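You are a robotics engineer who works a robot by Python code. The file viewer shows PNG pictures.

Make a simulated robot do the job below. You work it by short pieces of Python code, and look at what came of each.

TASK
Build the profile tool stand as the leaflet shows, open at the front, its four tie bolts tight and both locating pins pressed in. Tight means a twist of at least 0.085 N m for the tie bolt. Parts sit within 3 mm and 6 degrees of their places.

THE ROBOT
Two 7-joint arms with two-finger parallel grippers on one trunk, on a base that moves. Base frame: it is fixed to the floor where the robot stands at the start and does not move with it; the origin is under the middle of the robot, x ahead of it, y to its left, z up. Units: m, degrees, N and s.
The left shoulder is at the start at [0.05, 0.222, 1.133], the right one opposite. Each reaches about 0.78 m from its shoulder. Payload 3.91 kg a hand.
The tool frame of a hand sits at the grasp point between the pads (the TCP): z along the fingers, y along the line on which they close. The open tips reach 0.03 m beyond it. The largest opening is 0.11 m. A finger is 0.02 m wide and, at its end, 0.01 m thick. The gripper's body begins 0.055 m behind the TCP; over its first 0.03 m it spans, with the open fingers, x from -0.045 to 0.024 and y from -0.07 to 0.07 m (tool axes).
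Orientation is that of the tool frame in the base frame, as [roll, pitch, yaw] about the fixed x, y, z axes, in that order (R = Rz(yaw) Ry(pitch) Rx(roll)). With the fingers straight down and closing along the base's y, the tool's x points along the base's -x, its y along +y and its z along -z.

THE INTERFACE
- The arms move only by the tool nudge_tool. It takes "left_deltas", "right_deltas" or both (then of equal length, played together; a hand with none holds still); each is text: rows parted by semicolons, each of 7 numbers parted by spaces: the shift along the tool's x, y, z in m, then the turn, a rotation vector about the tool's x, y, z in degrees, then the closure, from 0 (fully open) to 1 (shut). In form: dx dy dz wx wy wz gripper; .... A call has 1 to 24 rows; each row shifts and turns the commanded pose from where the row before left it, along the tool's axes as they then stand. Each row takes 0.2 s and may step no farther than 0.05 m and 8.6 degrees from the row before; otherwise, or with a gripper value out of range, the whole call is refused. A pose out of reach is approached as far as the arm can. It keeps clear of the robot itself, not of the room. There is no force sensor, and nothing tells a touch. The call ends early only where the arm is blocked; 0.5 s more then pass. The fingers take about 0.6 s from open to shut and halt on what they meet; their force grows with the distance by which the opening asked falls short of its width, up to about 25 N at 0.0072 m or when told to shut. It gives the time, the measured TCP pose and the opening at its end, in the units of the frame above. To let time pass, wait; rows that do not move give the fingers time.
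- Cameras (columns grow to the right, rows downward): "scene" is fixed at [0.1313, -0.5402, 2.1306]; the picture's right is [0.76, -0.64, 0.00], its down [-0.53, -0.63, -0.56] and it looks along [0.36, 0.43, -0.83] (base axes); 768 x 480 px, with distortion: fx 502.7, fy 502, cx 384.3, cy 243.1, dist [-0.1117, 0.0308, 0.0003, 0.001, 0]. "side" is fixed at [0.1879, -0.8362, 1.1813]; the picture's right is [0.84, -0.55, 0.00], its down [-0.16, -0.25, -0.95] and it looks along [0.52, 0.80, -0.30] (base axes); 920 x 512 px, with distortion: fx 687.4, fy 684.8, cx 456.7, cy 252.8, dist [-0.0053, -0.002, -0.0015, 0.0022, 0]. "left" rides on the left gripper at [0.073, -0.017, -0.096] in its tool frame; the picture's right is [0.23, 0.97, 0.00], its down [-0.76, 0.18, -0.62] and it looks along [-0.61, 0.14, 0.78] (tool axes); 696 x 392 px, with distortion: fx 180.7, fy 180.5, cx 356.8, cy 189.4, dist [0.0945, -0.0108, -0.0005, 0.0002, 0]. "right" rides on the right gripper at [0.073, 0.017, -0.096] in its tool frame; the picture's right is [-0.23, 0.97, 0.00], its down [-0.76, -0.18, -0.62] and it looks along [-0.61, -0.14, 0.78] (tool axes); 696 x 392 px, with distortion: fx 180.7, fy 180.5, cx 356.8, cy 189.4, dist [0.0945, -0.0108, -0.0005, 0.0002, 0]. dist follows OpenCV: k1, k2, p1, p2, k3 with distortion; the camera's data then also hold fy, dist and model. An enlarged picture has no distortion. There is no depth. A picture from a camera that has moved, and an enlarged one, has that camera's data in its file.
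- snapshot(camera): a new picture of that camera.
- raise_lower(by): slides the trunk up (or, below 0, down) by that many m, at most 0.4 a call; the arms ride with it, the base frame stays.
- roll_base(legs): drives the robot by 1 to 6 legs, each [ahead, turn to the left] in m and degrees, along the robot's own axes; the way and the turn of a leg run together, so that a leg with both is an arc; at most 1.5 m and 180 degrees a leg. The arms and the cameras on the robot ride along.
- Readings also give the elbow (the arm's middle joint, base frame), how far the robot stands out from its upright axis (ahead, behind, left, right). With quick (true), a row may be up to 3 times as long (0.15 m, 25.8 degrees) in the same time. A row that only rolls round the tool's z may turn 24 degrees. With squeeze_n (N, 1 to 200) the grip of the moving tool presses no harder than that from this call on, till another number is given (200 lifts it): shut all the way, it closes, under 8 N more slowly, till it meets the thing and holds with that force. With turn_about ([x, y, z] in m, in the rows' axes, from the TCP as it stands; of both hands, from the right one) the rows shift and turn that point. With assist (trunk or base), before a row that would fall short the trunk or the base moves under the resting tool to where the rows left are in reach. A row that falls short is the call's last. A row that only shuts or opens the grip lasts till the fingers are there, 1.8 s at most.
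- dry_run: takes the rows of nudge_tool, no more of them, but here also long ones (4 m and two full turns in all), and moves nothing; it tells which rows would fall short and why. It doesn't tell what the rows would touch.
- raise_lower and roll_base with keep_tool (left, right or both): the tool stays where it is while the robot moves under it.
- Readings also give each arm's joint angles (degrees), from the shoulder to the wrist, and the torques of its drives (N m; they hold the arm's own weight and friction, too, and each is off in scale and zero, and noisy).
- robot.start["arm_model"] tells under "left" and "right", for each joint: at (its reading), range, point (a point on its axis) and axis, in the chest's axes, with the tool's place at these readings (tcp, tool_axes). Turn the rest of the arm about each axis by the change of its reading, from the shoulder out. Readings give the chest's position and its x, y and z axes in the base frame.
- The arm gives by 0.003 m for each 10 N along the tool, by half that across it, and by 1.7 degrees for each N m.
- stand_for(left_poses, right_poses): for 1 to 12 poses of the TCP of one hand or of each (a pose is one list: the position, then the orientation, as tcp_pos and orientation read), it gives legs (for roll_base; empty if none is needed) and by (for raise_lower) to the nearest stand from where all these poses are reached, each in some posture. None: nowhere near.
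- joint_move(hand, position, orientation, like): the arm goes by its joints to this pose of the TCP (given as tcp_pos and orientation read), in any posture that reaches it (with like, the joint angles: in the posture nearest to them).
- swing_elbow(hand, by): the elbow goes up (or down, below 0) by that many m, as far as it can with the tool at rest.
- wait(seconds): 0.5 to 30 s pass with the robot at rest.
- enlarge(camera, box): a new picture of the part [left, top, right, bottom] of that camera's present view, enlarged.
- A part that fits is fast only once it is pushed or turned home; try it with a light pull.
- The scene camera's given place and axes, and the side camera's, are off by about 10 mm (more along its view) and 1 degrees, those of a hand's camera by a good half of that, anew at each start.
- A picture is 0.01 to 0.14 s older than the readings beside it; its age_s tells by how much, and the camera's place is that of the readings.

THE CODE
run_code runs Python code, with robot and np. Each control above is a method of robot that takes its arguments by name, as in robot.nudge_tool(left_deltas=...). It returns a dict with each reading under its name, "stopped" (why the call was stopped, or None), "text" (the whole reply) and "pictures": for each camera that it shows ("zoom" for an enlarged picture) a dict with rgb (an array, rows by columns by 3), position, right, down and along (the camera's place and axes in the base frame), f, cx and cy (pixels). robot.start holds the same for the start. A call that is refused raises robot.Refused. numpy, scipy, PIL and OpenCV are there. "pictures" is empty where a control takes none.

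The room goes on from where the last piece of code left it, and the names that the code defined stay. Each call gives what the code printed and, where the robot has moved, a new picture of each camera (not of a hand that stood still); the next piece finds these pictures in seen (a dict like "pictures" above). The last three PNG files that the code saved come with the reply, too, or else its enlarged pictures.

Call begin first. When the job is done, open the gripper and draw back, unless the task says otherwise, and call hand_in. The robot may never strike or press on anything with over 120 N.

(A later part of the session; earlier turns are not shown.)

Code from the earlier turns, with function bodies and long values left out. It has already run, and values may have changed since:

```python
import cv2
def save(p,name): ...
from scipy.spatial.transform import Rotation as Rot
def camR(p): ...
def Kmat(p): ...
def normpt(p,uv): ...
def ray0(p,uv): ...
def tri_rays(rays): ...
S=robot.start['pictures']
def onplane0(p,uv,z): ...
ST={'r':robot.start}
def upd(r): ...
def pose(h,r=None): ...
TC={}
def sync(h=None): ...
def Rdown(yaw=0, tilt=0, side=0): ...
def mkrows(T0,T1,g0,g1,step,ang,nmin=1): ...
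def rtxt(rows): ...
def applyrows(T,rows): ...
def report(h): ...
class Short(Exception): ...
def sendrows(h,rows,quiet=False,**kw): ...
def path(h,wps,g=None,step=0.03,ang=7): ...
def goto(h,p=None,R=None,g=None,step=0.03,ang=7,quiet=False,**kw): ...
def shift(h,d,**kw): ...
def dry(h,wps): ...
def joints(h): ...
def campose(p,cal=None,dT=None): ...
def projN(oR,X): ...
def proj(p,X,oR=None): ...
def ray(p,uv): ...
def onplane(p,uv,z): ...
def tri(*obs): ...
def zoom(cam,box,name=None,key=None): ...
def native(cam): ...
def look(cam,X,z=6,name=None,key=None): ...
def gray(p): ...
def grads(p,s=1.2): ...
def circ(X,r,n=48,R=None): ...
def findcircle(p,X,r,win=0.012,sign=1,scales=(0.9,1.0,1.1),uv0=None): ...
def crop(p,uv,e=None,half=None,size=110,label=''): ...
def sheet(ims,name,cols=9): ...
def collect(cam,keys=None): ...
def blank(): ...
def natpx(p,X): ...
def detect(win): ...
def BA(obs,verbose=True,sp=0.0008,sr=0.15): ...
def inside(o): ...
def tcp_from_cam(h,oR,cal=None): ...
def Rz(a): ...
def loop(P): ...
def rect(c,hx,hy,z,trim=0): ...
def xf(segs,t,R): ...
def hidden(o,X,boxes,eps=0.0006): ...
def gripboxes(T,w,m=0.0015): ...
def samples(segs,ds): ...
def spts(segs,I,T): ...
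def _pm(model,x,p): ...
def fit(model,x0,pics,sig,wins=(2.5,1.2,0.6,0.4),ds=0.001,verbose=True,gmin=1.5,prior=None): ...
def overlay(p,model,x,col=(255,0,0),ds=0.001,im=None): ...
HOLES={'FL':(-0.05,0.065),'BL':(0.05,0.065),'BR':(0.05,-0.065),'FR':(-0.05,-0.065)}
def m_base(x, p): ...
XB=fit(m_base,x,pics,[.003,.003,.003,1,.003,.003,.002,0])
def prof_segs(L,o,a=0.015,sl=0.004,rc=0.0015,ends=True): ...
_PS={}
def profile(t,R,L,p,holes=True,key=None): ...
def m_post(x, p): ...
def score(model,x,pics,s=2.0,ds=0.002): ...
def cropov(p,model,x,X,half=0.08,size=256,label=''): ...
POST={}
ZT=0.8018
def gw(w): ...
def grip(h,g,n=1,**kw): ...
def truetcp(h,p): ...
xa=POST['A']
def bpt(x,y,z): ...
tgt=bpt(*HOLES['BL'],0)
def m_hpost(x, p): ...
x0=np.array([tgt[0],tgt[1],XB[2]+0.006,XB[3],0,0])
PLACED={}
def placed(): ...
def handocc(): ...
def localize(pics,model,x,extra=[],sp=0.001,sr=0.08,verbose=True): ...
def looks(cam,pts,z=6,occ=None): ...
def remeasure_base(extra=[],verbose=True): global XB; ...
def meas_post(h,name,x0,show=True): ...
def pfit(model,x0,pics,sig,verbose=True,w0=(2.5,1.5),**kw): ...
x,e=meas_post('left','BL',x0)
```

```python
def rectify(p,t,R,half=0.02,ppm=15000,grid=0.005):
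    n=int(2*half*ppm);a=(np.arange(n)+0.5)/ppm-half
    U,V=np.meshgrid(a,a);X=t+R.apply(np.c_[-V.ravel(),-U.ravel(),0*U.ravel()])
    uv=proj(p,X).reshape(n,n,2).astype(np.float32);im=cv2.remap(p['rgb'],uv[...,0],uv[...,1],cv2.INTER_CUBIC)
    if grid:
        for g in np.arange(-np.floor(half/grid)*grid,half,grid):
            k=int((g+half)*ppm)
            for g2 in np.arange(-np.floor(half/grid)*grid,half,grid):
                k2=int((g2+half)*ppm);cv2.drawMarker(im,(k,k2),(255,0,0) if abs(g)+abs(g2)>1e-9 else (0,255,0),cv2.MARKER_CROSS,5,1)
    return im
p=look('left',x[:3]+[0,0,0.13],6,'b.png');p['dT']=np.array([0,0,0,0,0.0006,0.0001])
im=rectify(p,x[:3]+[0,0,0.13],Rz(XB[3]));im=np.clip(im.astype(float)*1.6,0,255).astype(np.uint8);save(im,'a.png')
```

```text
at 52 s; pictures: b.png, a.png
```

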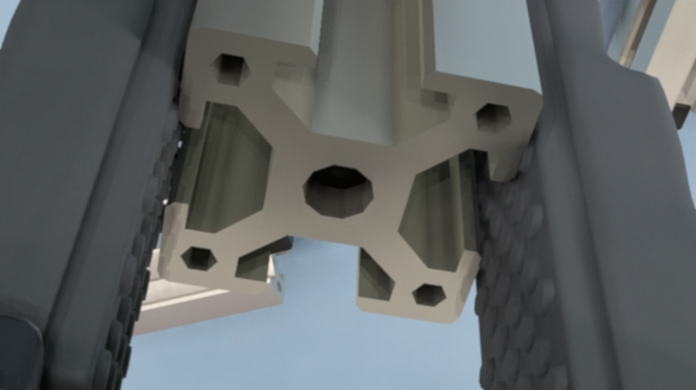

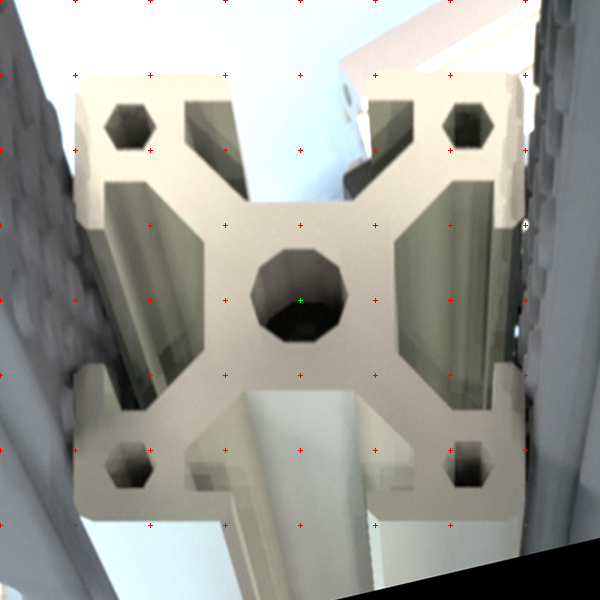

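```python
def _section():
    q=[(15,-13),(15,-5.2),(14.3,-4.5),(13.1,-4.5),(13.1,-7.65),(10.3,-7.65),(6.25,-3.55),(6.25,3.55),(10.3,7.65),(13.1,7.65),(13.1,4.5),(14.3,4.5),(15,5.2),(15,13),(14.73,14),(14,14.73)]
    q=np.array(q)/1000;out=[]
    for k in range(4):
        c,s=np.cos(k*np.pi/2),np.sin(k*np.pi/2);out.append(q@np.array([[c,s],[-s,c]]))
    return np.concatenate(out)
SEC=_section()
def _vis2d(P,o):
    A=SEC;B=np.roll(SEC,-1,0);d=o-P;e=B-A;den=d[0]*e[:,1]-d[1]*e[:,0];den=np.where(abs(den)<1e-15,1e-15,den)
    w=A-P;t=(w[:,0]*e[:,1]-w[:,1]*e[:,0])/den;u=(w[:,0]*d[1]-w[:,1]*d[0])/den
    return not((t*np.linalg.norm(d)>0.0001)&(t<1)&(u>=0)&(u<=1)).any()
_SC={}
def prof_segs(L,o,holes=True):
    key=(round(L,5),tuple(np.round(o,5)),holes)
    if key in _SC: return _SC[key]
    A=SEC;B=np.roll(SEC,-1,0);e=B-A;le=np.linalg.norm(e,axis=1);n=np.c_[e[:,1],-e[:,0]]/le[:,None];h=L/2
    dv=o[:2]-(A+B)/2;fr=(dv*n).sum(1)/np.linalg.norm(dv,axis=1);segs=[]
    for i in range(len(A)):
        j=i-1
        if (fr[i]>0)!=(fr[j]>0) and e[j,0]*e[i,1]-e[j,1]*e[i,0]>0 and _vis2d(A[i],o[:2]) and abs(A[i]).max()>0.013:
            segs.append([[*A[i],-h+0.001],[*A[i],h-0.001]])
    for s in(1,-1):
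        el=(o[2]*s-h)/np.linalg.norm(o-[0,0,s*h])
        for i in range(len(A)):
            if le[i]<0.002: continue
            a=A[i]+e[i]/le[i]*0.0004;b=B[i]-e[i]/le[i]*0.0004;outer=min(abs(A[i]).max(),abs(B[i]).max())>0.0149
            if el>0.3 or (outer and (fr[i]>0.15 or el>0.08)): segs.append([[*a,s*h],[*b,s*h]])
        if el>0.3 and holes: segs+=[list(z) for z in loop(circ([0,0,s*h],0.0033,12))]
    if len(_SC)>500: _SC.clear()
    _SC[key]=np.array(segs,float);return _SC[key]
def profile(t,R,L,p,holes=True,key=None):
    o=R.inv().apply(campose(p)[0]-t);o=_PS.setdefault((id(p),key),o)
    return xf(prof_segs(L,o,holes),t,R),[(t,R,[0.0068,0.0068,L/2])]
x,e=meas_post('left','BL',x0)
```

```text
fit [('left', 111, 113, 0.02), ('left', 202, 222, 0.04)]
  dT [0.01 0.03 0.04] [-0.02  0.58  0.12]
  fit [('side', 445, 663, 0.15), ('scene', 361, 651, 0.2), ('left', 415, 499, 0.16), ('left', 323, 332, 0.09)]
  post bottom - pocket mm [-0.97  1.03  5.63] yaw 0.42 tilt -0.01 -0.01 sd [0.08 0.09 0.1 ]
at 52 s; pictures: a.png
```

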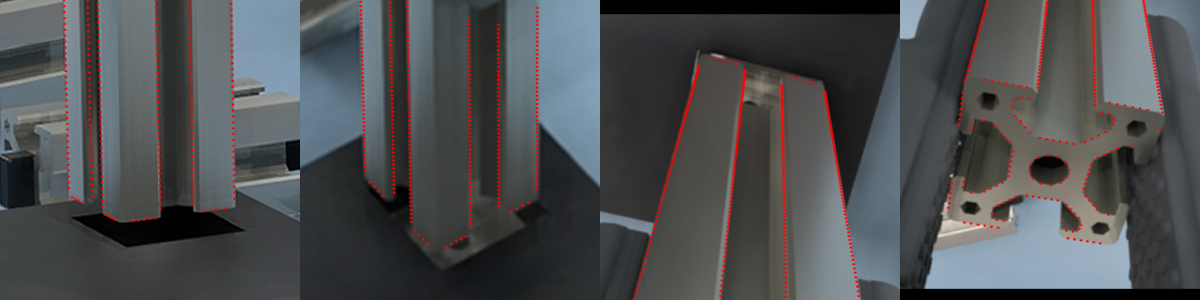

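```python
def correct(h,pivot,dp,drot=(0,0,0),**kw):
    Q=Rot.from_rotvec(np.radians(drot));p,R=TC[h]
    return goto(h,pivot+Q.apply(p-pivot)+dp,Q*R,**kw)
def align_post(h,name,x,zgap=0.002,show=True,rot=True):
    tgt=bpt(*HOLES[name],zgap);dyaw=(x[3]-XB[3]+45)%90-45
    dr=np.array([-x[4],-x[5],-dyaw]);dr[abs(dr)<0.3]=0
    correct(h,x[:3],tgt-x[:3],dr if rot else (0,0,0),step=0.005)
    return meas_post(h,name,np.r_[tgt,XB[3],0,0],show)
x,e=align_post('left','BL',x)
```

```text
left cmd [0.848  0.3491 0.9451] meas-cmd mm [-0.3 -0.3  0.5] deg [-0.1  0.1 -0.1] w 0.0298
  fit [('left', 81, 81, 0.02), ('left', 197, 219, 0.04)]
  dT [ 0.05 -0.04 -0.04] [-1.1   1.48  0.46]
  fit [('side', 459, 658, 0.13), ('scene', 314, 651, 0.28), ('left', 362, 490, 0.17), ('left', 339, 356, 0.11)]
  post bottom - pocket mm [0.39 0.47 2.28] yaw -0.04 tilt 0.05 -0.02 sd [0.08 0.09 0.1 ]
at 53 s; pictures: scene, left, side, a.png
```

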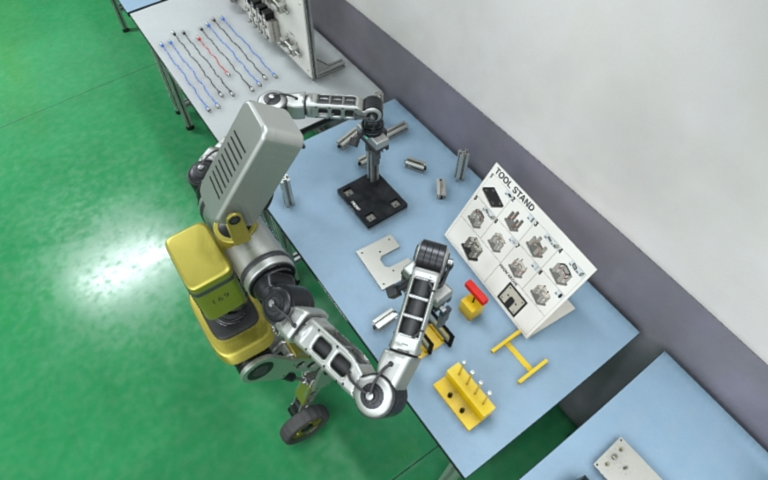

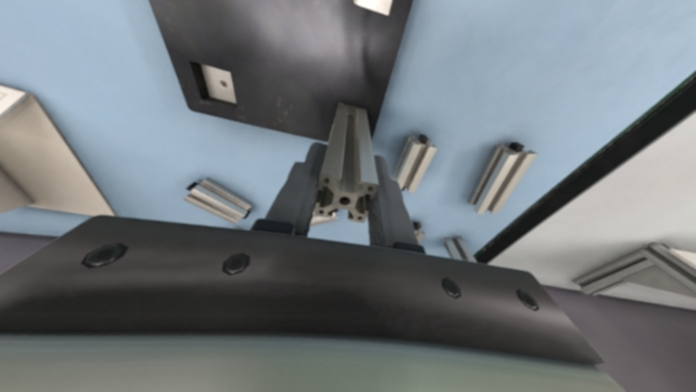

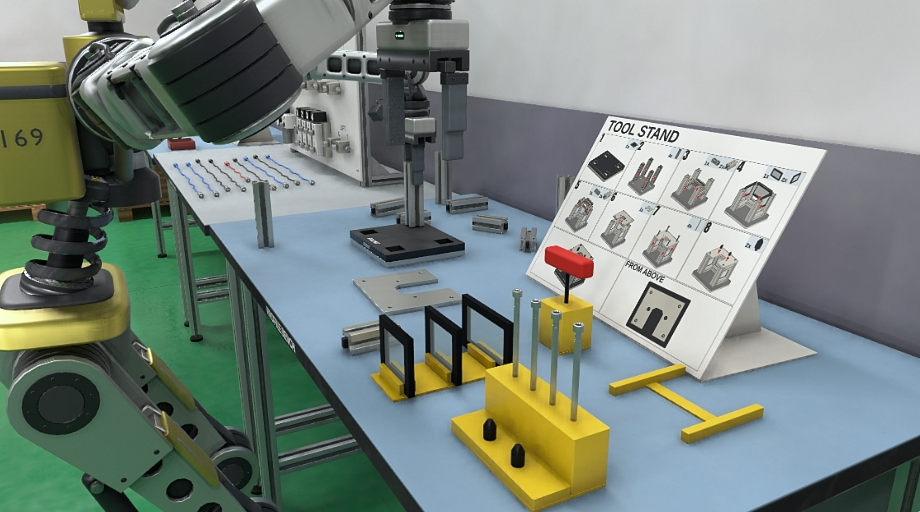

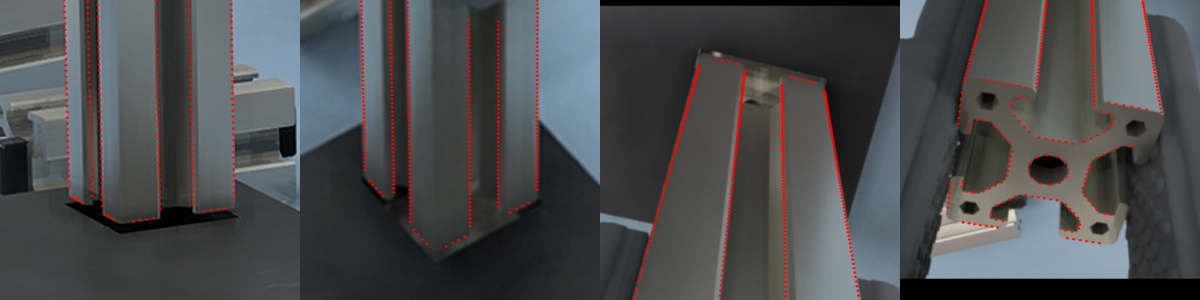

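```python
print(ST['r']['left_joint torques'])
shift('left',[-0.00035,-0.00045,-0.0008],step=0.002)
r=shift('left',[0,0,-0.0045],step=0.001);print(r['left_joint torques'])
BASEBOX=lambda:(bpt(0,0,-0.012),Rz(XB[3]),[0.08,0.095,0.0125])
PLACED['base']=(bpt(0,0,-0.012),Rz(XB[3]),[0.08,0.095,0.012])
x,e=meas_post('left','BL',np.r_[bpt(*HOLES['BL'],-0.002),XB[3],0,0])
```

```text
[14.82, -1.12, 5.5, -0.26, -0.09, -0.03, 0.05]
left cmd [0.8476 0.3486 0.9443] meas-cmd mm [0.6 0.7 0.4] deg [-0.1  0.1 -0.1] w 0.0298
left cmd [0.8476 0.3486 0.9398] meas-cmd mm [0.4 0.2 0.9] deg [-0. -0. -0.] w 0.0298
[14.34, -0.77, 5.59, 0.53, 0.06, -0.03, 0.08]
  fit [('left', 86, 86, 0.02), ('left', 192, 211, 0.02)]
  dT [ 0.07 -0.04 -0.03] [0.3  0.23 0.06]
  fit [('side', 459, 633, 0.14), ('scene', 349, 628, 0.22), ('left', 405, 474, 0.21), ('left', 335, 357, 0.1)]
  post bottom - pocket mm [-0.03 -0.1  -2.49] yaw -0.09 tilt -0.02 -0.14 sd [0.08 0.1  0.1 ]
at 54 s; pictures: scene, left, side, a.png
```

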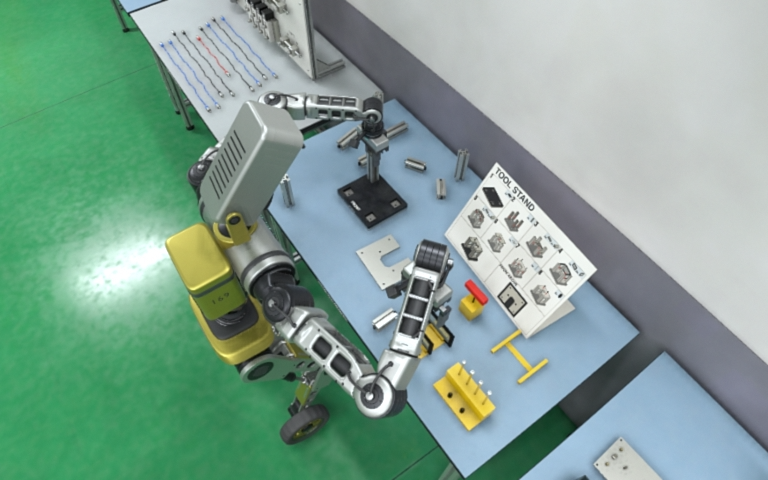

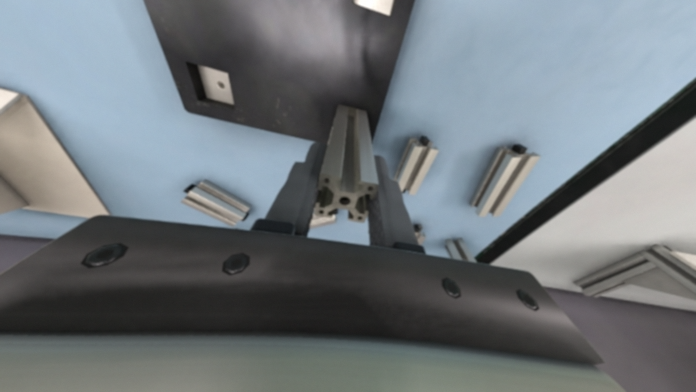

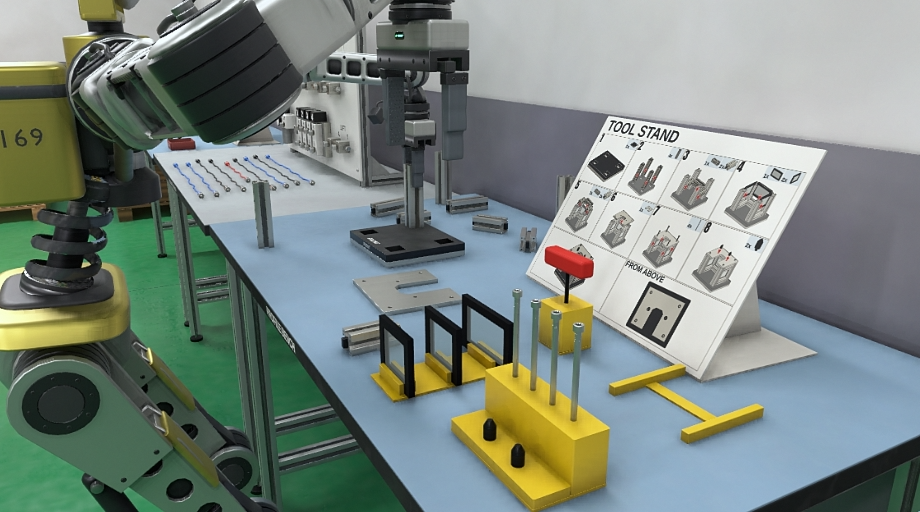

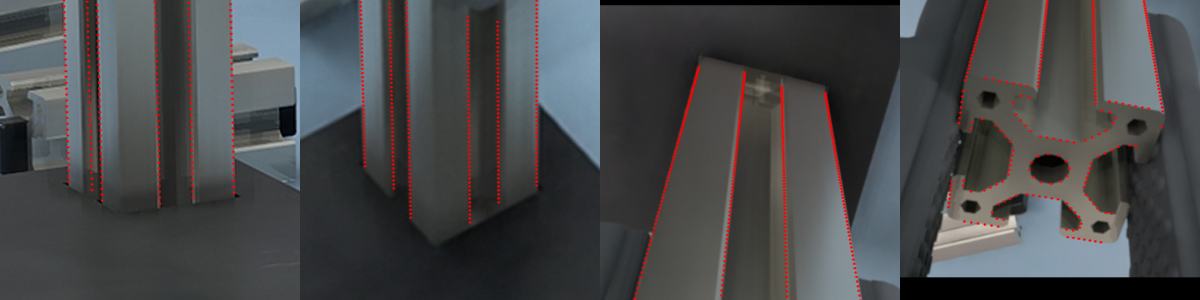

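```python
r=shift('left',[0,0,-0.0105],step=0.002);print(r['left_joint torques'])
r=shift('left',[0,0,-0.004],step=0.001);print(r['left_joint torques'])
x,e=meas_post('left','BL',np.r_[bpt(*HOLES['BL'],-0.014),XB[3],0,0],show=False)
r=shift('left',[0,0,0.0025],step=0.001);print(r['left_joint torques'])
grip('left',gw(0.06))
shift('left',[0,0,0.075],step=0.02)
def check_post(name,show=True):
    b=bpt(*HOLES[name],-0.014);PLACED.pop(name,None)
    pics=looks('side',[b+[0,0,0.085]])+looks('scene',[b+[0,0,0.08]])
    x=pfit(m_hpost,np.r_[b,XB[3],0,0],pics,[.002,.002,.003,1,1,1]);print(' post',name,np.round((x[:3]-b)*1000,2),np.round(x[3:]-[XB[3],0,0],2))
    if show: sheet([cropov(p,m_hpost,x,b+[0,0,0.08],half=0.07,size=300) for p in pics],'a.png',4)
    PLACED[name]=(b+[0,0,0.065],Rz(XB[3]),[0.0155,0.0155,0.0655]);return x
check_post('BL')
```

```text
left cmd [0.8476 0.3486 0.9293] meas-cmd mm [-0.  -0.5 -0.5] deg [ 0.2  0.1 -0.1] w 0.0298
[13.96, -0.77, 5.63, 0.44, 0.38, -0.13, -0.02]
left cmd [0.8476 0.3486 0.9253] meas-cmd mm [-0.  -0.5  3. ] deg [ 0.2  0.1 -0.1] w 0.0298
[10.13, -1.9, 3.26, 1.09, 0.43, -0.37, -0.02]
  fit [('left', 110, 110, 0.01), ('left', 193, 205, 0.04)]
  dT [-0.04 -0.03  0.06] [ 1.79  0.03 -0.14]
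  fit [('side', 419, 564, 0.13), ('scene', 294, 552, 0.21), ('left', 379, 433, 0.17), ('left', 341, 357, 0.11)]
  post bottom - pocket mm [  0.17   0.2  -13.55] yaw 0.04 tilt 0.31 -0.30 sd [0.1  0.11 0.1 ]
left cmd [0.8476 0.3486 0.9278] meas-cmd mm [ 0.3 -0.4  0.5] deg [ 0.1  0.2 -0.1] w 0.0298
[12.96, -0.69, 4.72, 0.63, 0.24, -0.11, -0.01]
left width 0.0596
left cmd [0.8476 0.3486 1.0028] meas-cmd mm [-0.8 -0.2 -0.3] deg [ 0.1  0.2 -0.1] w 0.0596
  fit [('side', 523, 744, 0.17), ('scene', 435, 804, 0.24)]
 post BL [-0.42 -0.87  0.32] [-0.19 -0.26  0.12]
at 60 s; pictures: scene, left, side, a.png
```

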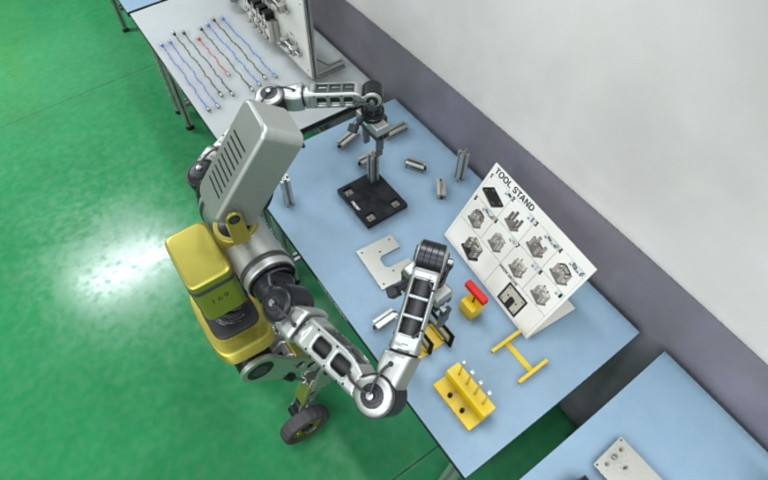

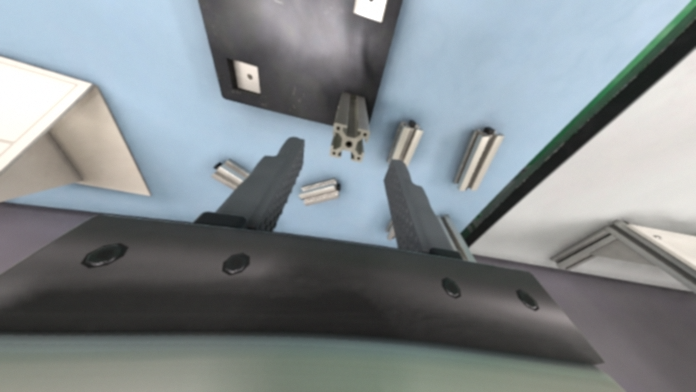

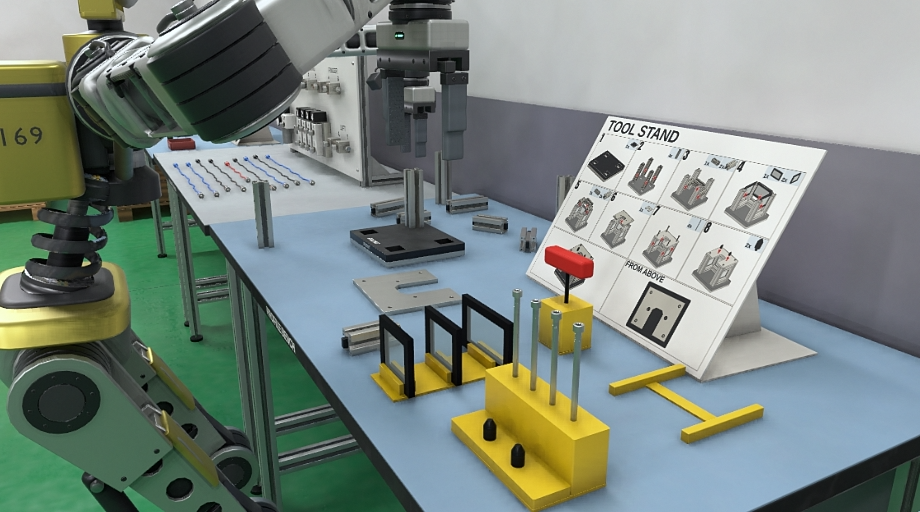

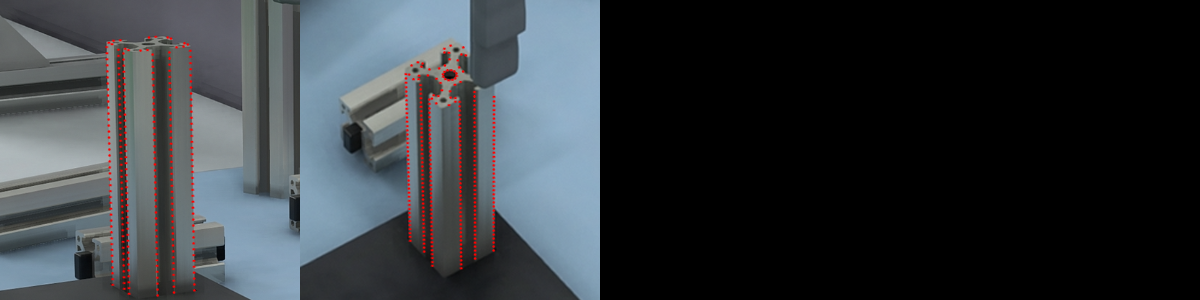

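```python
def need(h,wps):
    d=dry(h,wps)
    if 'every row' not in d: raise Short(d)
xb=POST['B']
need('left',[([xb[0],xb[1],1.01],Rdown(xb[3])),([xb[0],xb[1],0.917],None)])
goto('left',[xb[0],xb[1],1.01],Rdown(xb[3]),g=gw(0.06))
r=goto('left',[xb[0],xb[1],0.917],step=0.015);print(joints('left'))
grip('left',gw(0.034));grip('left',1.0)
goto('left',[xb[0],xb[1],1.0],step=0.015)
tgt=bpt(*HOLES['BR'],0)
wps=[([0.70,0.24,1.0],Rdown(XB[3])),([tgt[0],tgt[1],0.99],None)]
need('left',wps+[([tgt[0],tgt[1],0.925],None)])
sendrows('left',path('left',wps,step=0.025,ang=5))
goto('left',[tgt[0],tgt[1],XB[2]+0.115+0.006],step=0.012);print(joints('left'))
remeasure_base([(tgt+[0,0,0.07],Rz(XB[3]),[.017,.017,.067])])
x,e=meas_post('left','BR',np.r_[tgt+[0,0,0.006],XB[3],0,0],False)
x,e=align_post('left','BR',x)
```

```text
left cmd [0.572  0.4608 1.01  ] meas-cmd mm [-0.5 -0.5 -0.2] deg [ 0.1 -0.3 -0. ] w 0.0596
left cmd [0.572  0.4608 0.917 ] meas-cmd mm [-0.8 -0.4 -0.5] deg [0.2 0.  0.1] w 0.0596
[  92.9   83.6 -100.8  139.9  -95.9   84.9 -132.1]
left width 0.0334
left width 0.0297
left cmd [0.572  0.4608 1.    ] meas-cmd mm [-0.9 -0.9 -0.8] deg [0.2 0.  0.1] w 0.0297
left cmd [0.8371 0.2205 0.99  ] meas-cmd mm [ 0.  -0.6  0.3] deg [-0.1  0.1 -0.1] w 0.0297
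left cmd [0.8371 0.2205 0.9487] meas-cmd mm [ 0.1 -1.2 -1.3] deg [-0.2  0.  -0. ] w 0.0297
[  92.2   11.7  -93.7   56.7  -86.3   88.4 -134.4]
  fit [('side', 815, 834, 0.09), ('scene', 599, 839, 0.12)]
  base moved [-0.04 -0.05] -0.04
  fit [('left', 155, 156, 0.05), ('left', 180, 186, 0.04), ('left', 126, 126, 0.02)]
  dT [-0.06 -0.05 -0.03] [ 0.28  1.14 -0.27]
  fit [('side', 427, 636, 0.14), ('scene', 347, 641, 0.24), ('left', 379, 482, 0.18), ('left', 313, 353, 0.12)]
  post bottom - pocket mm [ 0.5  -0.17  5.53] yaw 0.40 tilt -0.42 -0.05 sd [0.08 0.09 0.09]
left cmd [0.8366 0.2198 0.9452] meas-cmd mm [-0.2 -1.5 -0.7] deg [ 0.1  0.2 -0.1] w 0.0297
  fit [('left', 155, 157, 0.06), ('left', 157, 157, 0.03), ('left', 96, 96, 0.02)]
  dT [-0.48 -0.05  0.15] [-0.46  0.82  1.16]
  fit [('side', 425, 630, 0.16), ('scene', 338, 634, 0.26), ('left', 385, 483, 0.12), ('left', 305, 358, 0.11)]
  post bottom - pocket mm [0.53 0.54 2.95] yaw 0.20 tilt 0.14 -0.13 sd [0.08 0.07 0.12]
at 72 s; pictures: scene, left, side, a.png
```

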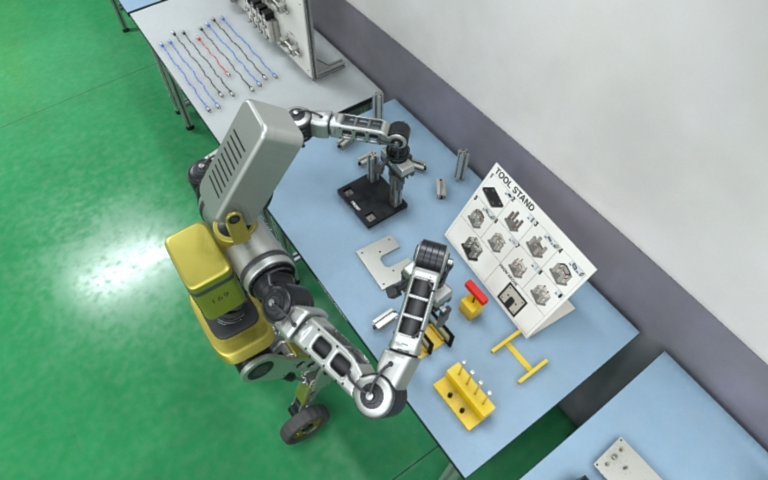

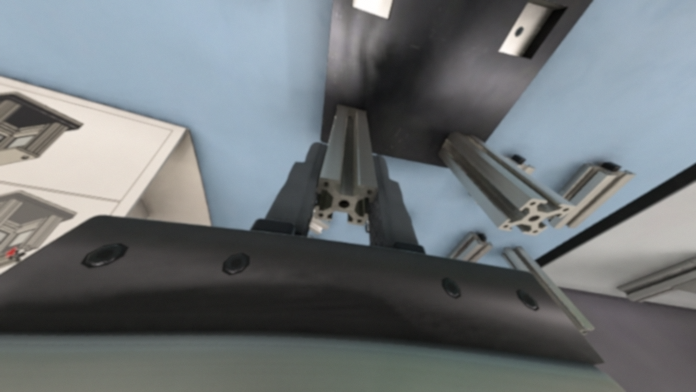

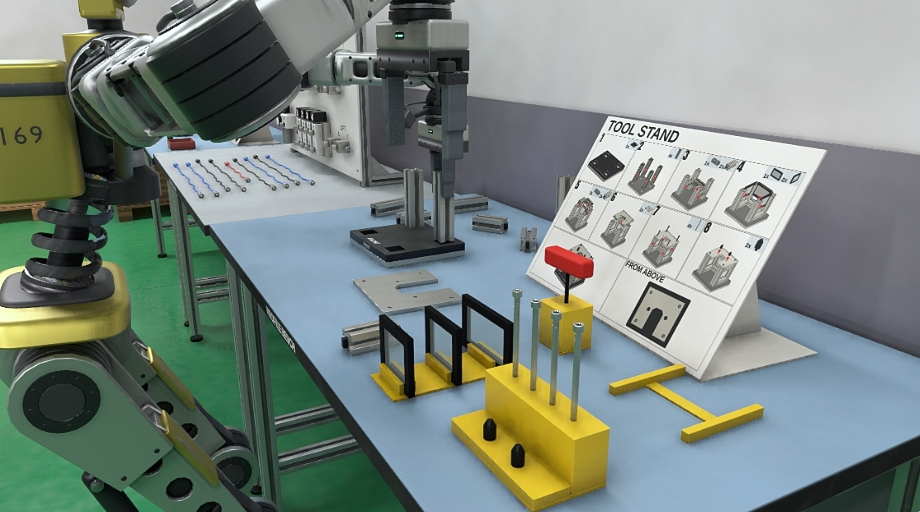

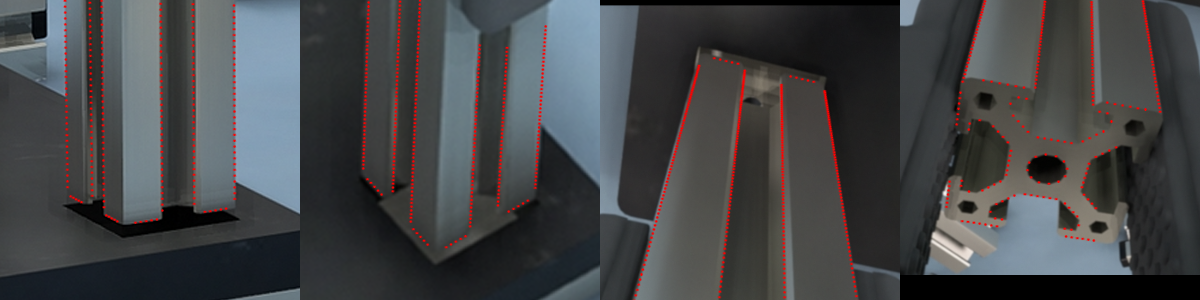

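```python
def tq(h): return np.array(ST['r'][h+'_joint torques'])
def insert_post(h,name,e):
    shift(h,[-e[0]*0.9,-e[1]*0.9,0.0015-e[2]],step=0.002);t0=tq(h)
    shift(h,[0,0,-0.0045],step=0.001);print(t0,tq(h))
    x,e=meas_post(h,name,np.r_[bpt(*HOLES[name],-0.002),XB[3],0,0])
    if e[2]>-0.0015: print('NOT IN');return False
    shift(h,[0,0,-0.0125-e[2]],step=0.002);print(tq(h))
    shift(h,[0,0,-0.004],step=0.001);print(tq(h))
    x,e=meas_post(h,name,np.r_[bpt(*HOLES[name],-0.014),XB[3],0,0],show=False)
    if e[2]>-0.0128: print('NOT DOWN');return False
    shift(h,[0,0,0.0022],step=0.001);grip(h,gw(0.06));return True
if insert_post('left','BR',e):
    shift('left',[0,0,0.08],step=0.02);check_post('BR')
```

```text
left cmd [0.8361 0.2193 0.9437] meas-cmd mm [-1.6 -0.8 -1.4] deg [ 0.1  0.2 -0.1] w 0.0297
left cmd [0.8361 0.2193 0.9392] meas-cmd mm [-0.1 -0.9 -2. ] deg [ 0.1  0.1 -0.1] w 0.0297
[15.05  0.2   4.74  0.42 -0.18 -0.12  0.06] [14.58  0.01  4.66  1.05  0.05  0.09  0.11]
  fit [('left', 155, 156, 0.05), ('left', 42, 42, 0.02), ('left', 53, 53, 0.02)]
  dT [-0.02 -0.14 -0.11] [ 0.17 -0.3   0.76]
  fit [('side', 388, 601, 0.17), ('scene', 301, 592, 0.28), ('left', 303, 470, 0.24), ('left', 301, 331, 0.13)]
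  post bottom - pocket mm [ 0.19  0.4  -3.76] yaw -0.29 tilt 0.30 -0.28 sd [0.08 0.09 0.13]
left cmd [0.8361 0.2193 0.9305] meas-cmd mm [ 0.5  0.7 -0.1] deg [ 0.1  0.1 -0.1] w 0.0297
[14.92 -0.52  4.44  0.21  0.09  0.15  0.05]
left cmd [0.8361 0.2193 0.9265] meas-cmd mm [ 0.6 -0.1  1. ] deg [ 0.1 -0.1 -0.2] w 0.0297
[12.74 -0.8   3.69 -0.07 -0.09 -0.11  0.05]
  fit [('left', 142, 148, 0.05), ('left', 170, 180, 0.02), ('left', 74, 74, 0.01)]
  dT [-0.08 -0.04 -0.03] [-0.33  0.97 -0.52]
  fit [('side', 298, 526, 0.19), ('scene', 275, 533, 0.27), ('left', 348, 420, 0.19), ('left', 316, 344, 0.11)]
  post bottom - pocket mm [  0.3    0.29 -13.59] yaw -0.38 tilt 0.24 -0.42 sd [0.09 0.09 0.15]
left cmd [0.8361 0.2193 0.9287] meas-cmd mm [ 0.7 -0.1 -1.2] deg [ 0.1 -0.  -0.2] w 0.0297
left width 0.06
left cmd [0.8361 0.2193 1.0087] meas-cmd mm [-0.1 -1.9 -1.4] deg [ 0.1 -0.  -0.3] w 0.0600
  fit [('side', 487, 750, 0.16), ('scene', 458, 815, 0.24)]
 post BR [0.34 0.64 0.17] [-0.18  0.11 -0.14]
at 79 s; pictures: scene, left, side, a.png
```

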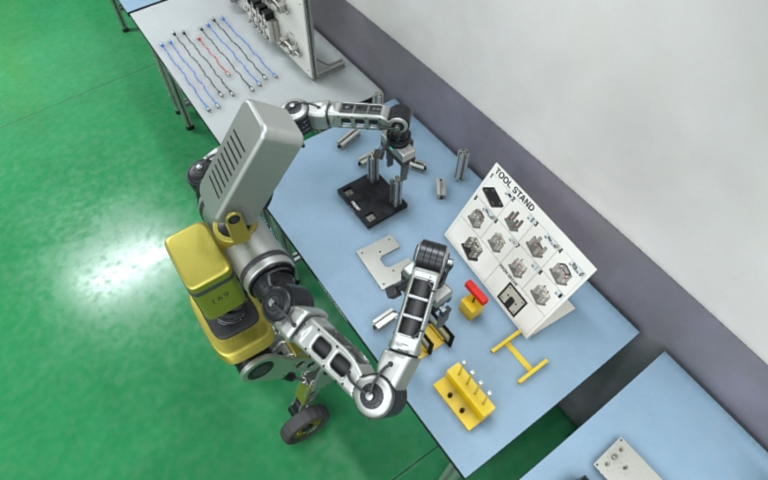

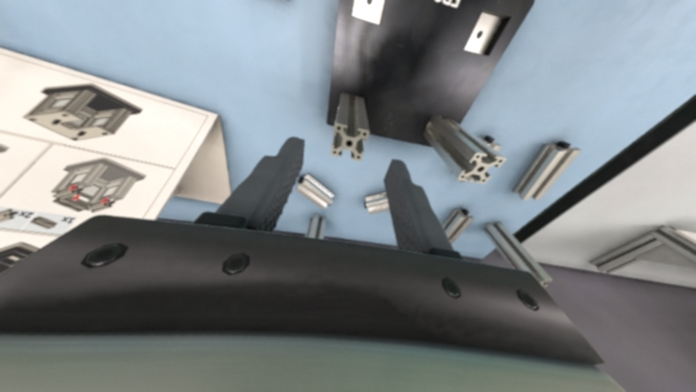

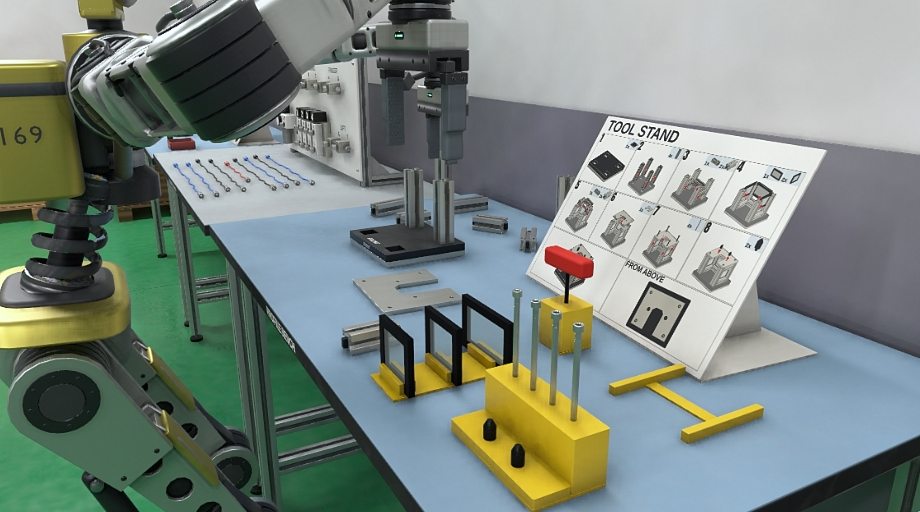

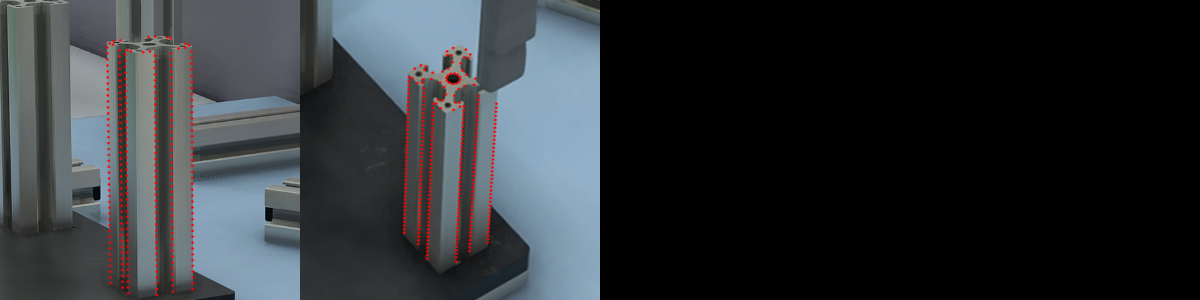

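```python
for uv in [(465,477),(241,172)]: print(onplane(S['scene'],uv,ZT))
goto('left',[0.80,0.25,1.06]);goto('left',[0.66,0.40,1.08],Rdown(-5))
print(dry('right',[([0.55,-0.25,1.17],Rdown(0,30))]))
goto('right',[0.55,-0.25,1.17],Rdown(0,30))
def drive(legs,**kw):
    r=upd(robot.roll_base(legs=legs,**kw));sync();print(r['stopped'],r['robot x, y, heading'],r['chest position']);return r
drive([[0.085,0],[0,-14]])
zoom('side',[0,150,460,410],'a.png')
```

```text
[ 0.4184 -0.5331  0.8018]
[0.5182 0.693  0.8018]
left cmd [0.8  0.25 1.06] meas-cmd mm [-1.1 -0.8 -1.4] deg [ 0.1 -0.1 -0.2] w 0.0600
left cmd [0.66 0.4  1.08] meas-cmd mm [ 0.4 -1.1 -0.9] deg [-0.   0.  -0.1] w 0.0600
every row is in reach
right cmd [ 0.55 -0.25  1.17] meas-cmd mm [ 1.2 -2.   4.2] deg [ 0.2 -0.1  0. ] w 0.1097
stopped in leg 2: the robot was blocked (the scanner: something stands in the base's way); the commanded pose is now the measured one [0.3508, 0.1912, -14.5] [0.3536, 0.1912, 1.1342]
at 88 s; pictures: scene, right, left, side, a.png
```

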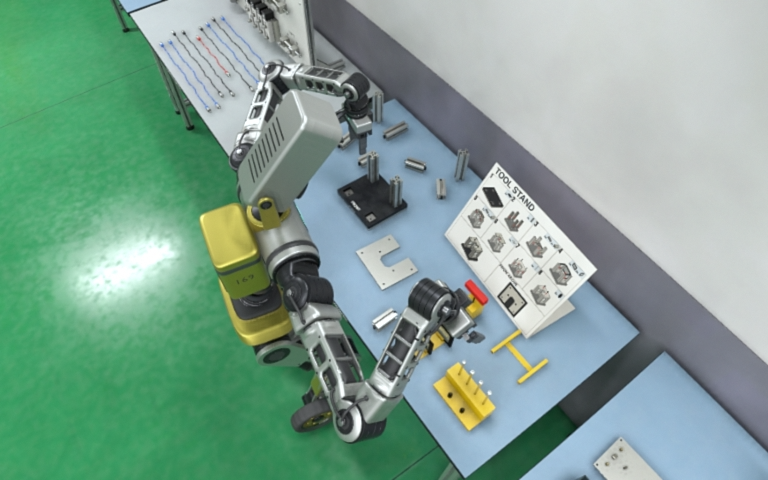

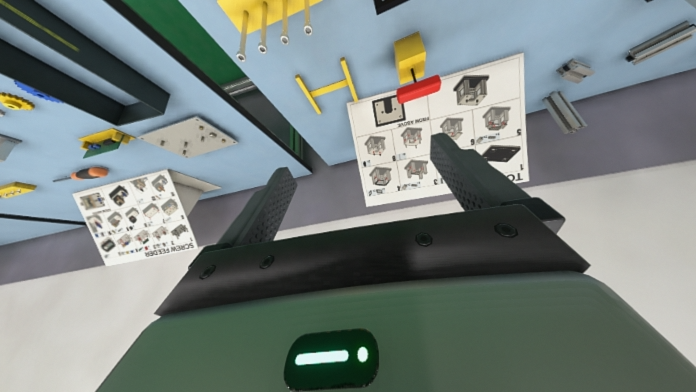

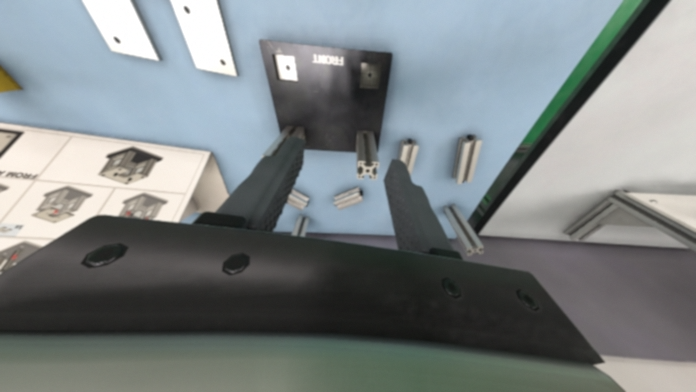

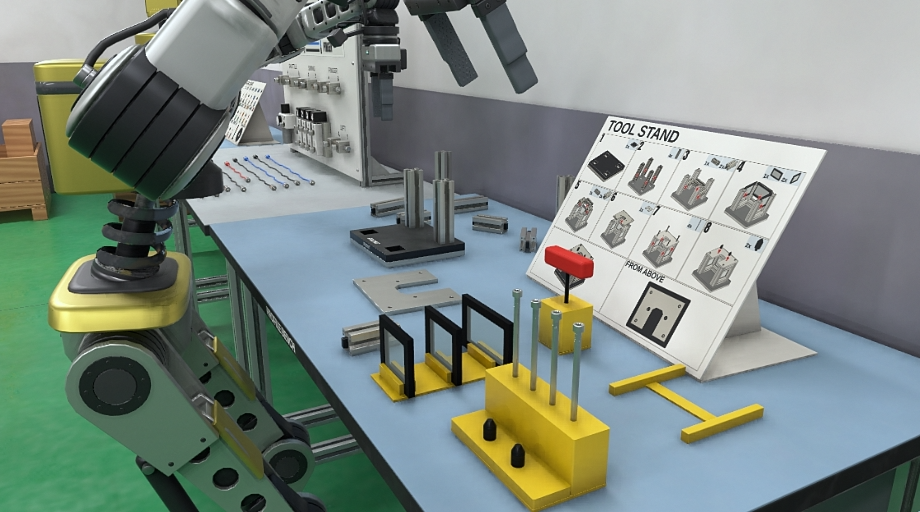

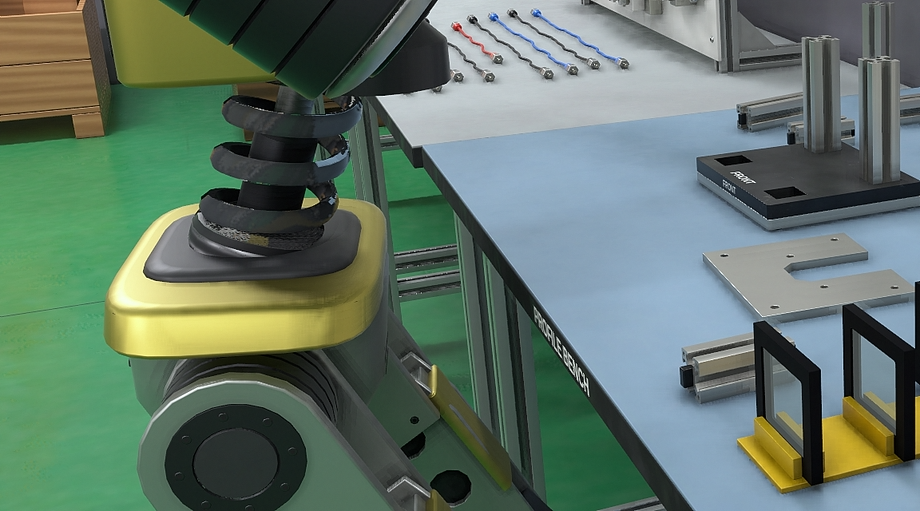

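```python
print(ST['r']['text'])
xc,xd=POST['C'],POST['D']
for nm,xx,pk in [('C',xc,'FL'),('D',xd,'FR')]:
    for th in (20,30,40,50):
        R=Rdown(xx[3],th);t=bpt(*HOLES[pk],0)
        print(nm,th,dry('left',[([xx[0]-0.08,xx[1],1.03],R),([xx[0],xx[1],0.98],R),([xx[0],xx[1],0.917],R)])[:230])
        print('    ',pk,dry('left',[([t[0],t[1],1.05],Rdown(XB[3],th)),([t[0],t[1],0.928],None)])[:230])
blank()
```

```text
clock: 87.7
left_tcp_pos: [0.7726, 0.3255, 1.0798]
left_orientation: [180.0, -0.1, 165.7]
left_width: 0.06
left_joint angles: [109.2, 58.2, -85.8, 114.9, -71.6, 104.2, -120.4]
left_joint torques: [8.86, -2.09, 5.19, -1.21, -0.09, -0.06, 0.08]
left_elbow: [0.6779, 0.5862, 1.1933]
right_tcp_pos: [0.5586, -0.2993, 1.1721]
right_orientation: [-179.8, 30.1, 170.9]
right_width: 0.1097
right_joint angles: [132.0, 95.0, -83.5, 116.9, 100.1, -105.9, 18.9]
right_joint torques: [4.9, -4.79, 3.18, -1.93, -0.08, 0.47, 0.03]
right_elbow: [0.2638, -0.3268, 1.1313]
trunk travel left (down, up): [-0.376, 0.106]
robot x, y, heading: [0.3508, 0.1912, -14.5]
stands out: [0.418, 0.293, 0.527, 0.578]
chest position: [0.3536, 0.1912, 1.1342]
chest axes: [[0.968, -0.2509, 0.0], [0.2509, 0.968, 0.0], [0.0, 0.0, 1.0]]
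stopped in leg 2: the robot was blocked (the scanner: something stands in the base's way); the commanded pose is now the measured one
C 20 every row is in reach
     FL every row is in reach
C 30 every row is in reach
     FL left hand would fall short: row 1, 2 (row 1: joint 4 at its end (1 is at the shoulder); short by 0.003 m and 2.0 degrees; the last pose is in reach with the trunk moved by 0.1 m; with assist the robot looks for a place from which 
C 40 every row is in reach
     FL left hand would fall short: row 2, 3 (row 2: joint 4 at its end (1 is at the shoulder); short by 0.013 m and 10.0 degrees; the last pose is in reach with the trunk moved by 0.1 m; with assist the robot looks for a place from which
C 50 every row is in reach
     FL left hand would fall short: row 2, 3 (row 2: joint 4 at its end (1 is at the shoulder); short by 0.02 m and 18.0 degrees; the last pose is in reach with the trunk moved by 0.1 m; with assist the robot looks for a place from which 
D 20 left hand would fall short: row 3, 4 (row 3: joint 7 at its end (1 is at the shoulder); short by 0.048 m and 0.0 degrees; no clear posture reaches the last pose from here; it does with the base 0.1 m ahead and 0.0 to the left; it 
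     FR every row is in reach
D 30 left hand would fall short: row 3, 4 (row 3: joint 7 at its end (1 is at the shoulder); short by 0.014 m and 0.0 degrees; another posture of the arm reaches the last pose; with assist the robot looks for a place from which the row
     FR every row is in reach
D 40 every row is in reach
     FR every row is in reach
D 50 every row is in reach
     FR left hand would fall short: row 2, 3 (row 2: joint 4 at its end (1 is at the shoulder); short by 0.018 m and 9.0 degrees; another posture of the arm reaches the last pose; with assist the robot looks for a place from which the row
at 88 s; pictures: scene, side, a.png
```

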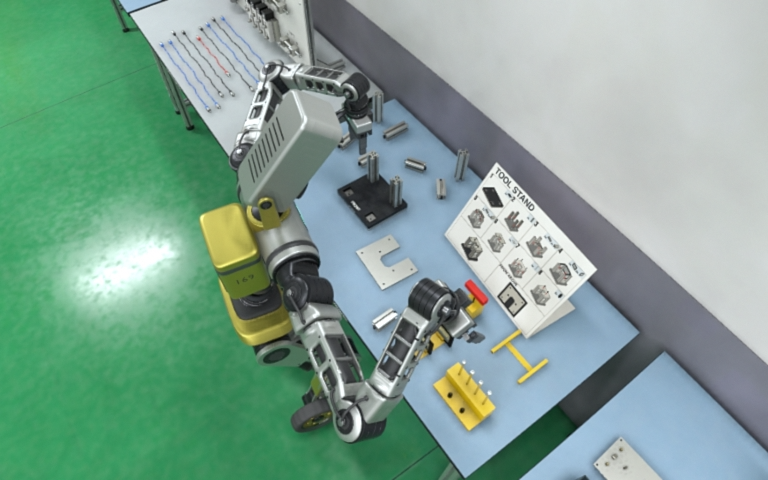

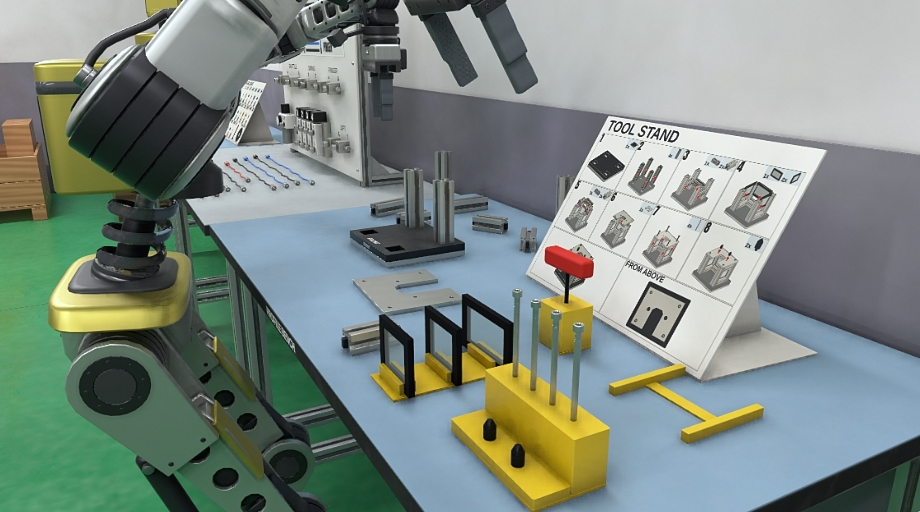

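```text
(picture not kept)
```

```python
R=Rdown(xc[3],20)
sendrows('left',path('left',[([xc[0]-0.1,xc[1]-0.03,1.04],R),([xc[0]-0.02,xc[1]-0.007,0.98],R)],g=gw(0.06),step=0.025,ang=5));print(joints('left'),ST['r']['left_elbow'])
def refit_post(h,x):
    pics=looks(h,[x[:3]-[0,0,0.01]],5)+looks(h,[x[:3]-[0,0,0.09]],5)
    x2=pfit(m_post,x,pics,[.003,.003,0.0005,3,0,0,0],w0=(3,2,1.5));print(x2,(x2-x)[:4]*[1000,1000,1000,1])
    sheet([cropov(pics[0],m_post,x2,x2[:3],half=0.03,size=300),cropov(pics[1],m_post,x2,x2[:3]-[0,0,0.1],half=0.04,size=300)],'a.png',2);return x2
xc2=refit_post('left',xc)
```

```text
left cmd [1.0438 0.5796 0.98  ] meas-cmd mm [-0.7  0.1 -1.8] deg [-0. -0.  0.] w 0.0600
[  91.7   56.   -88.6   48.8 -100.    74.7 -153. ] [0.6941, 0.5749, 1.1445]
  fit [('left', 293, 294, 0.05), ('left', 487, 492, 0.07)]
[ 1.0606  0.5837  0.9307 20.6912  0.1298  0.      0.    ] [-3.1916 -2.9695 -0.3276  2.0266]
at 92 s; pictures: scene, left, side, a.png
```

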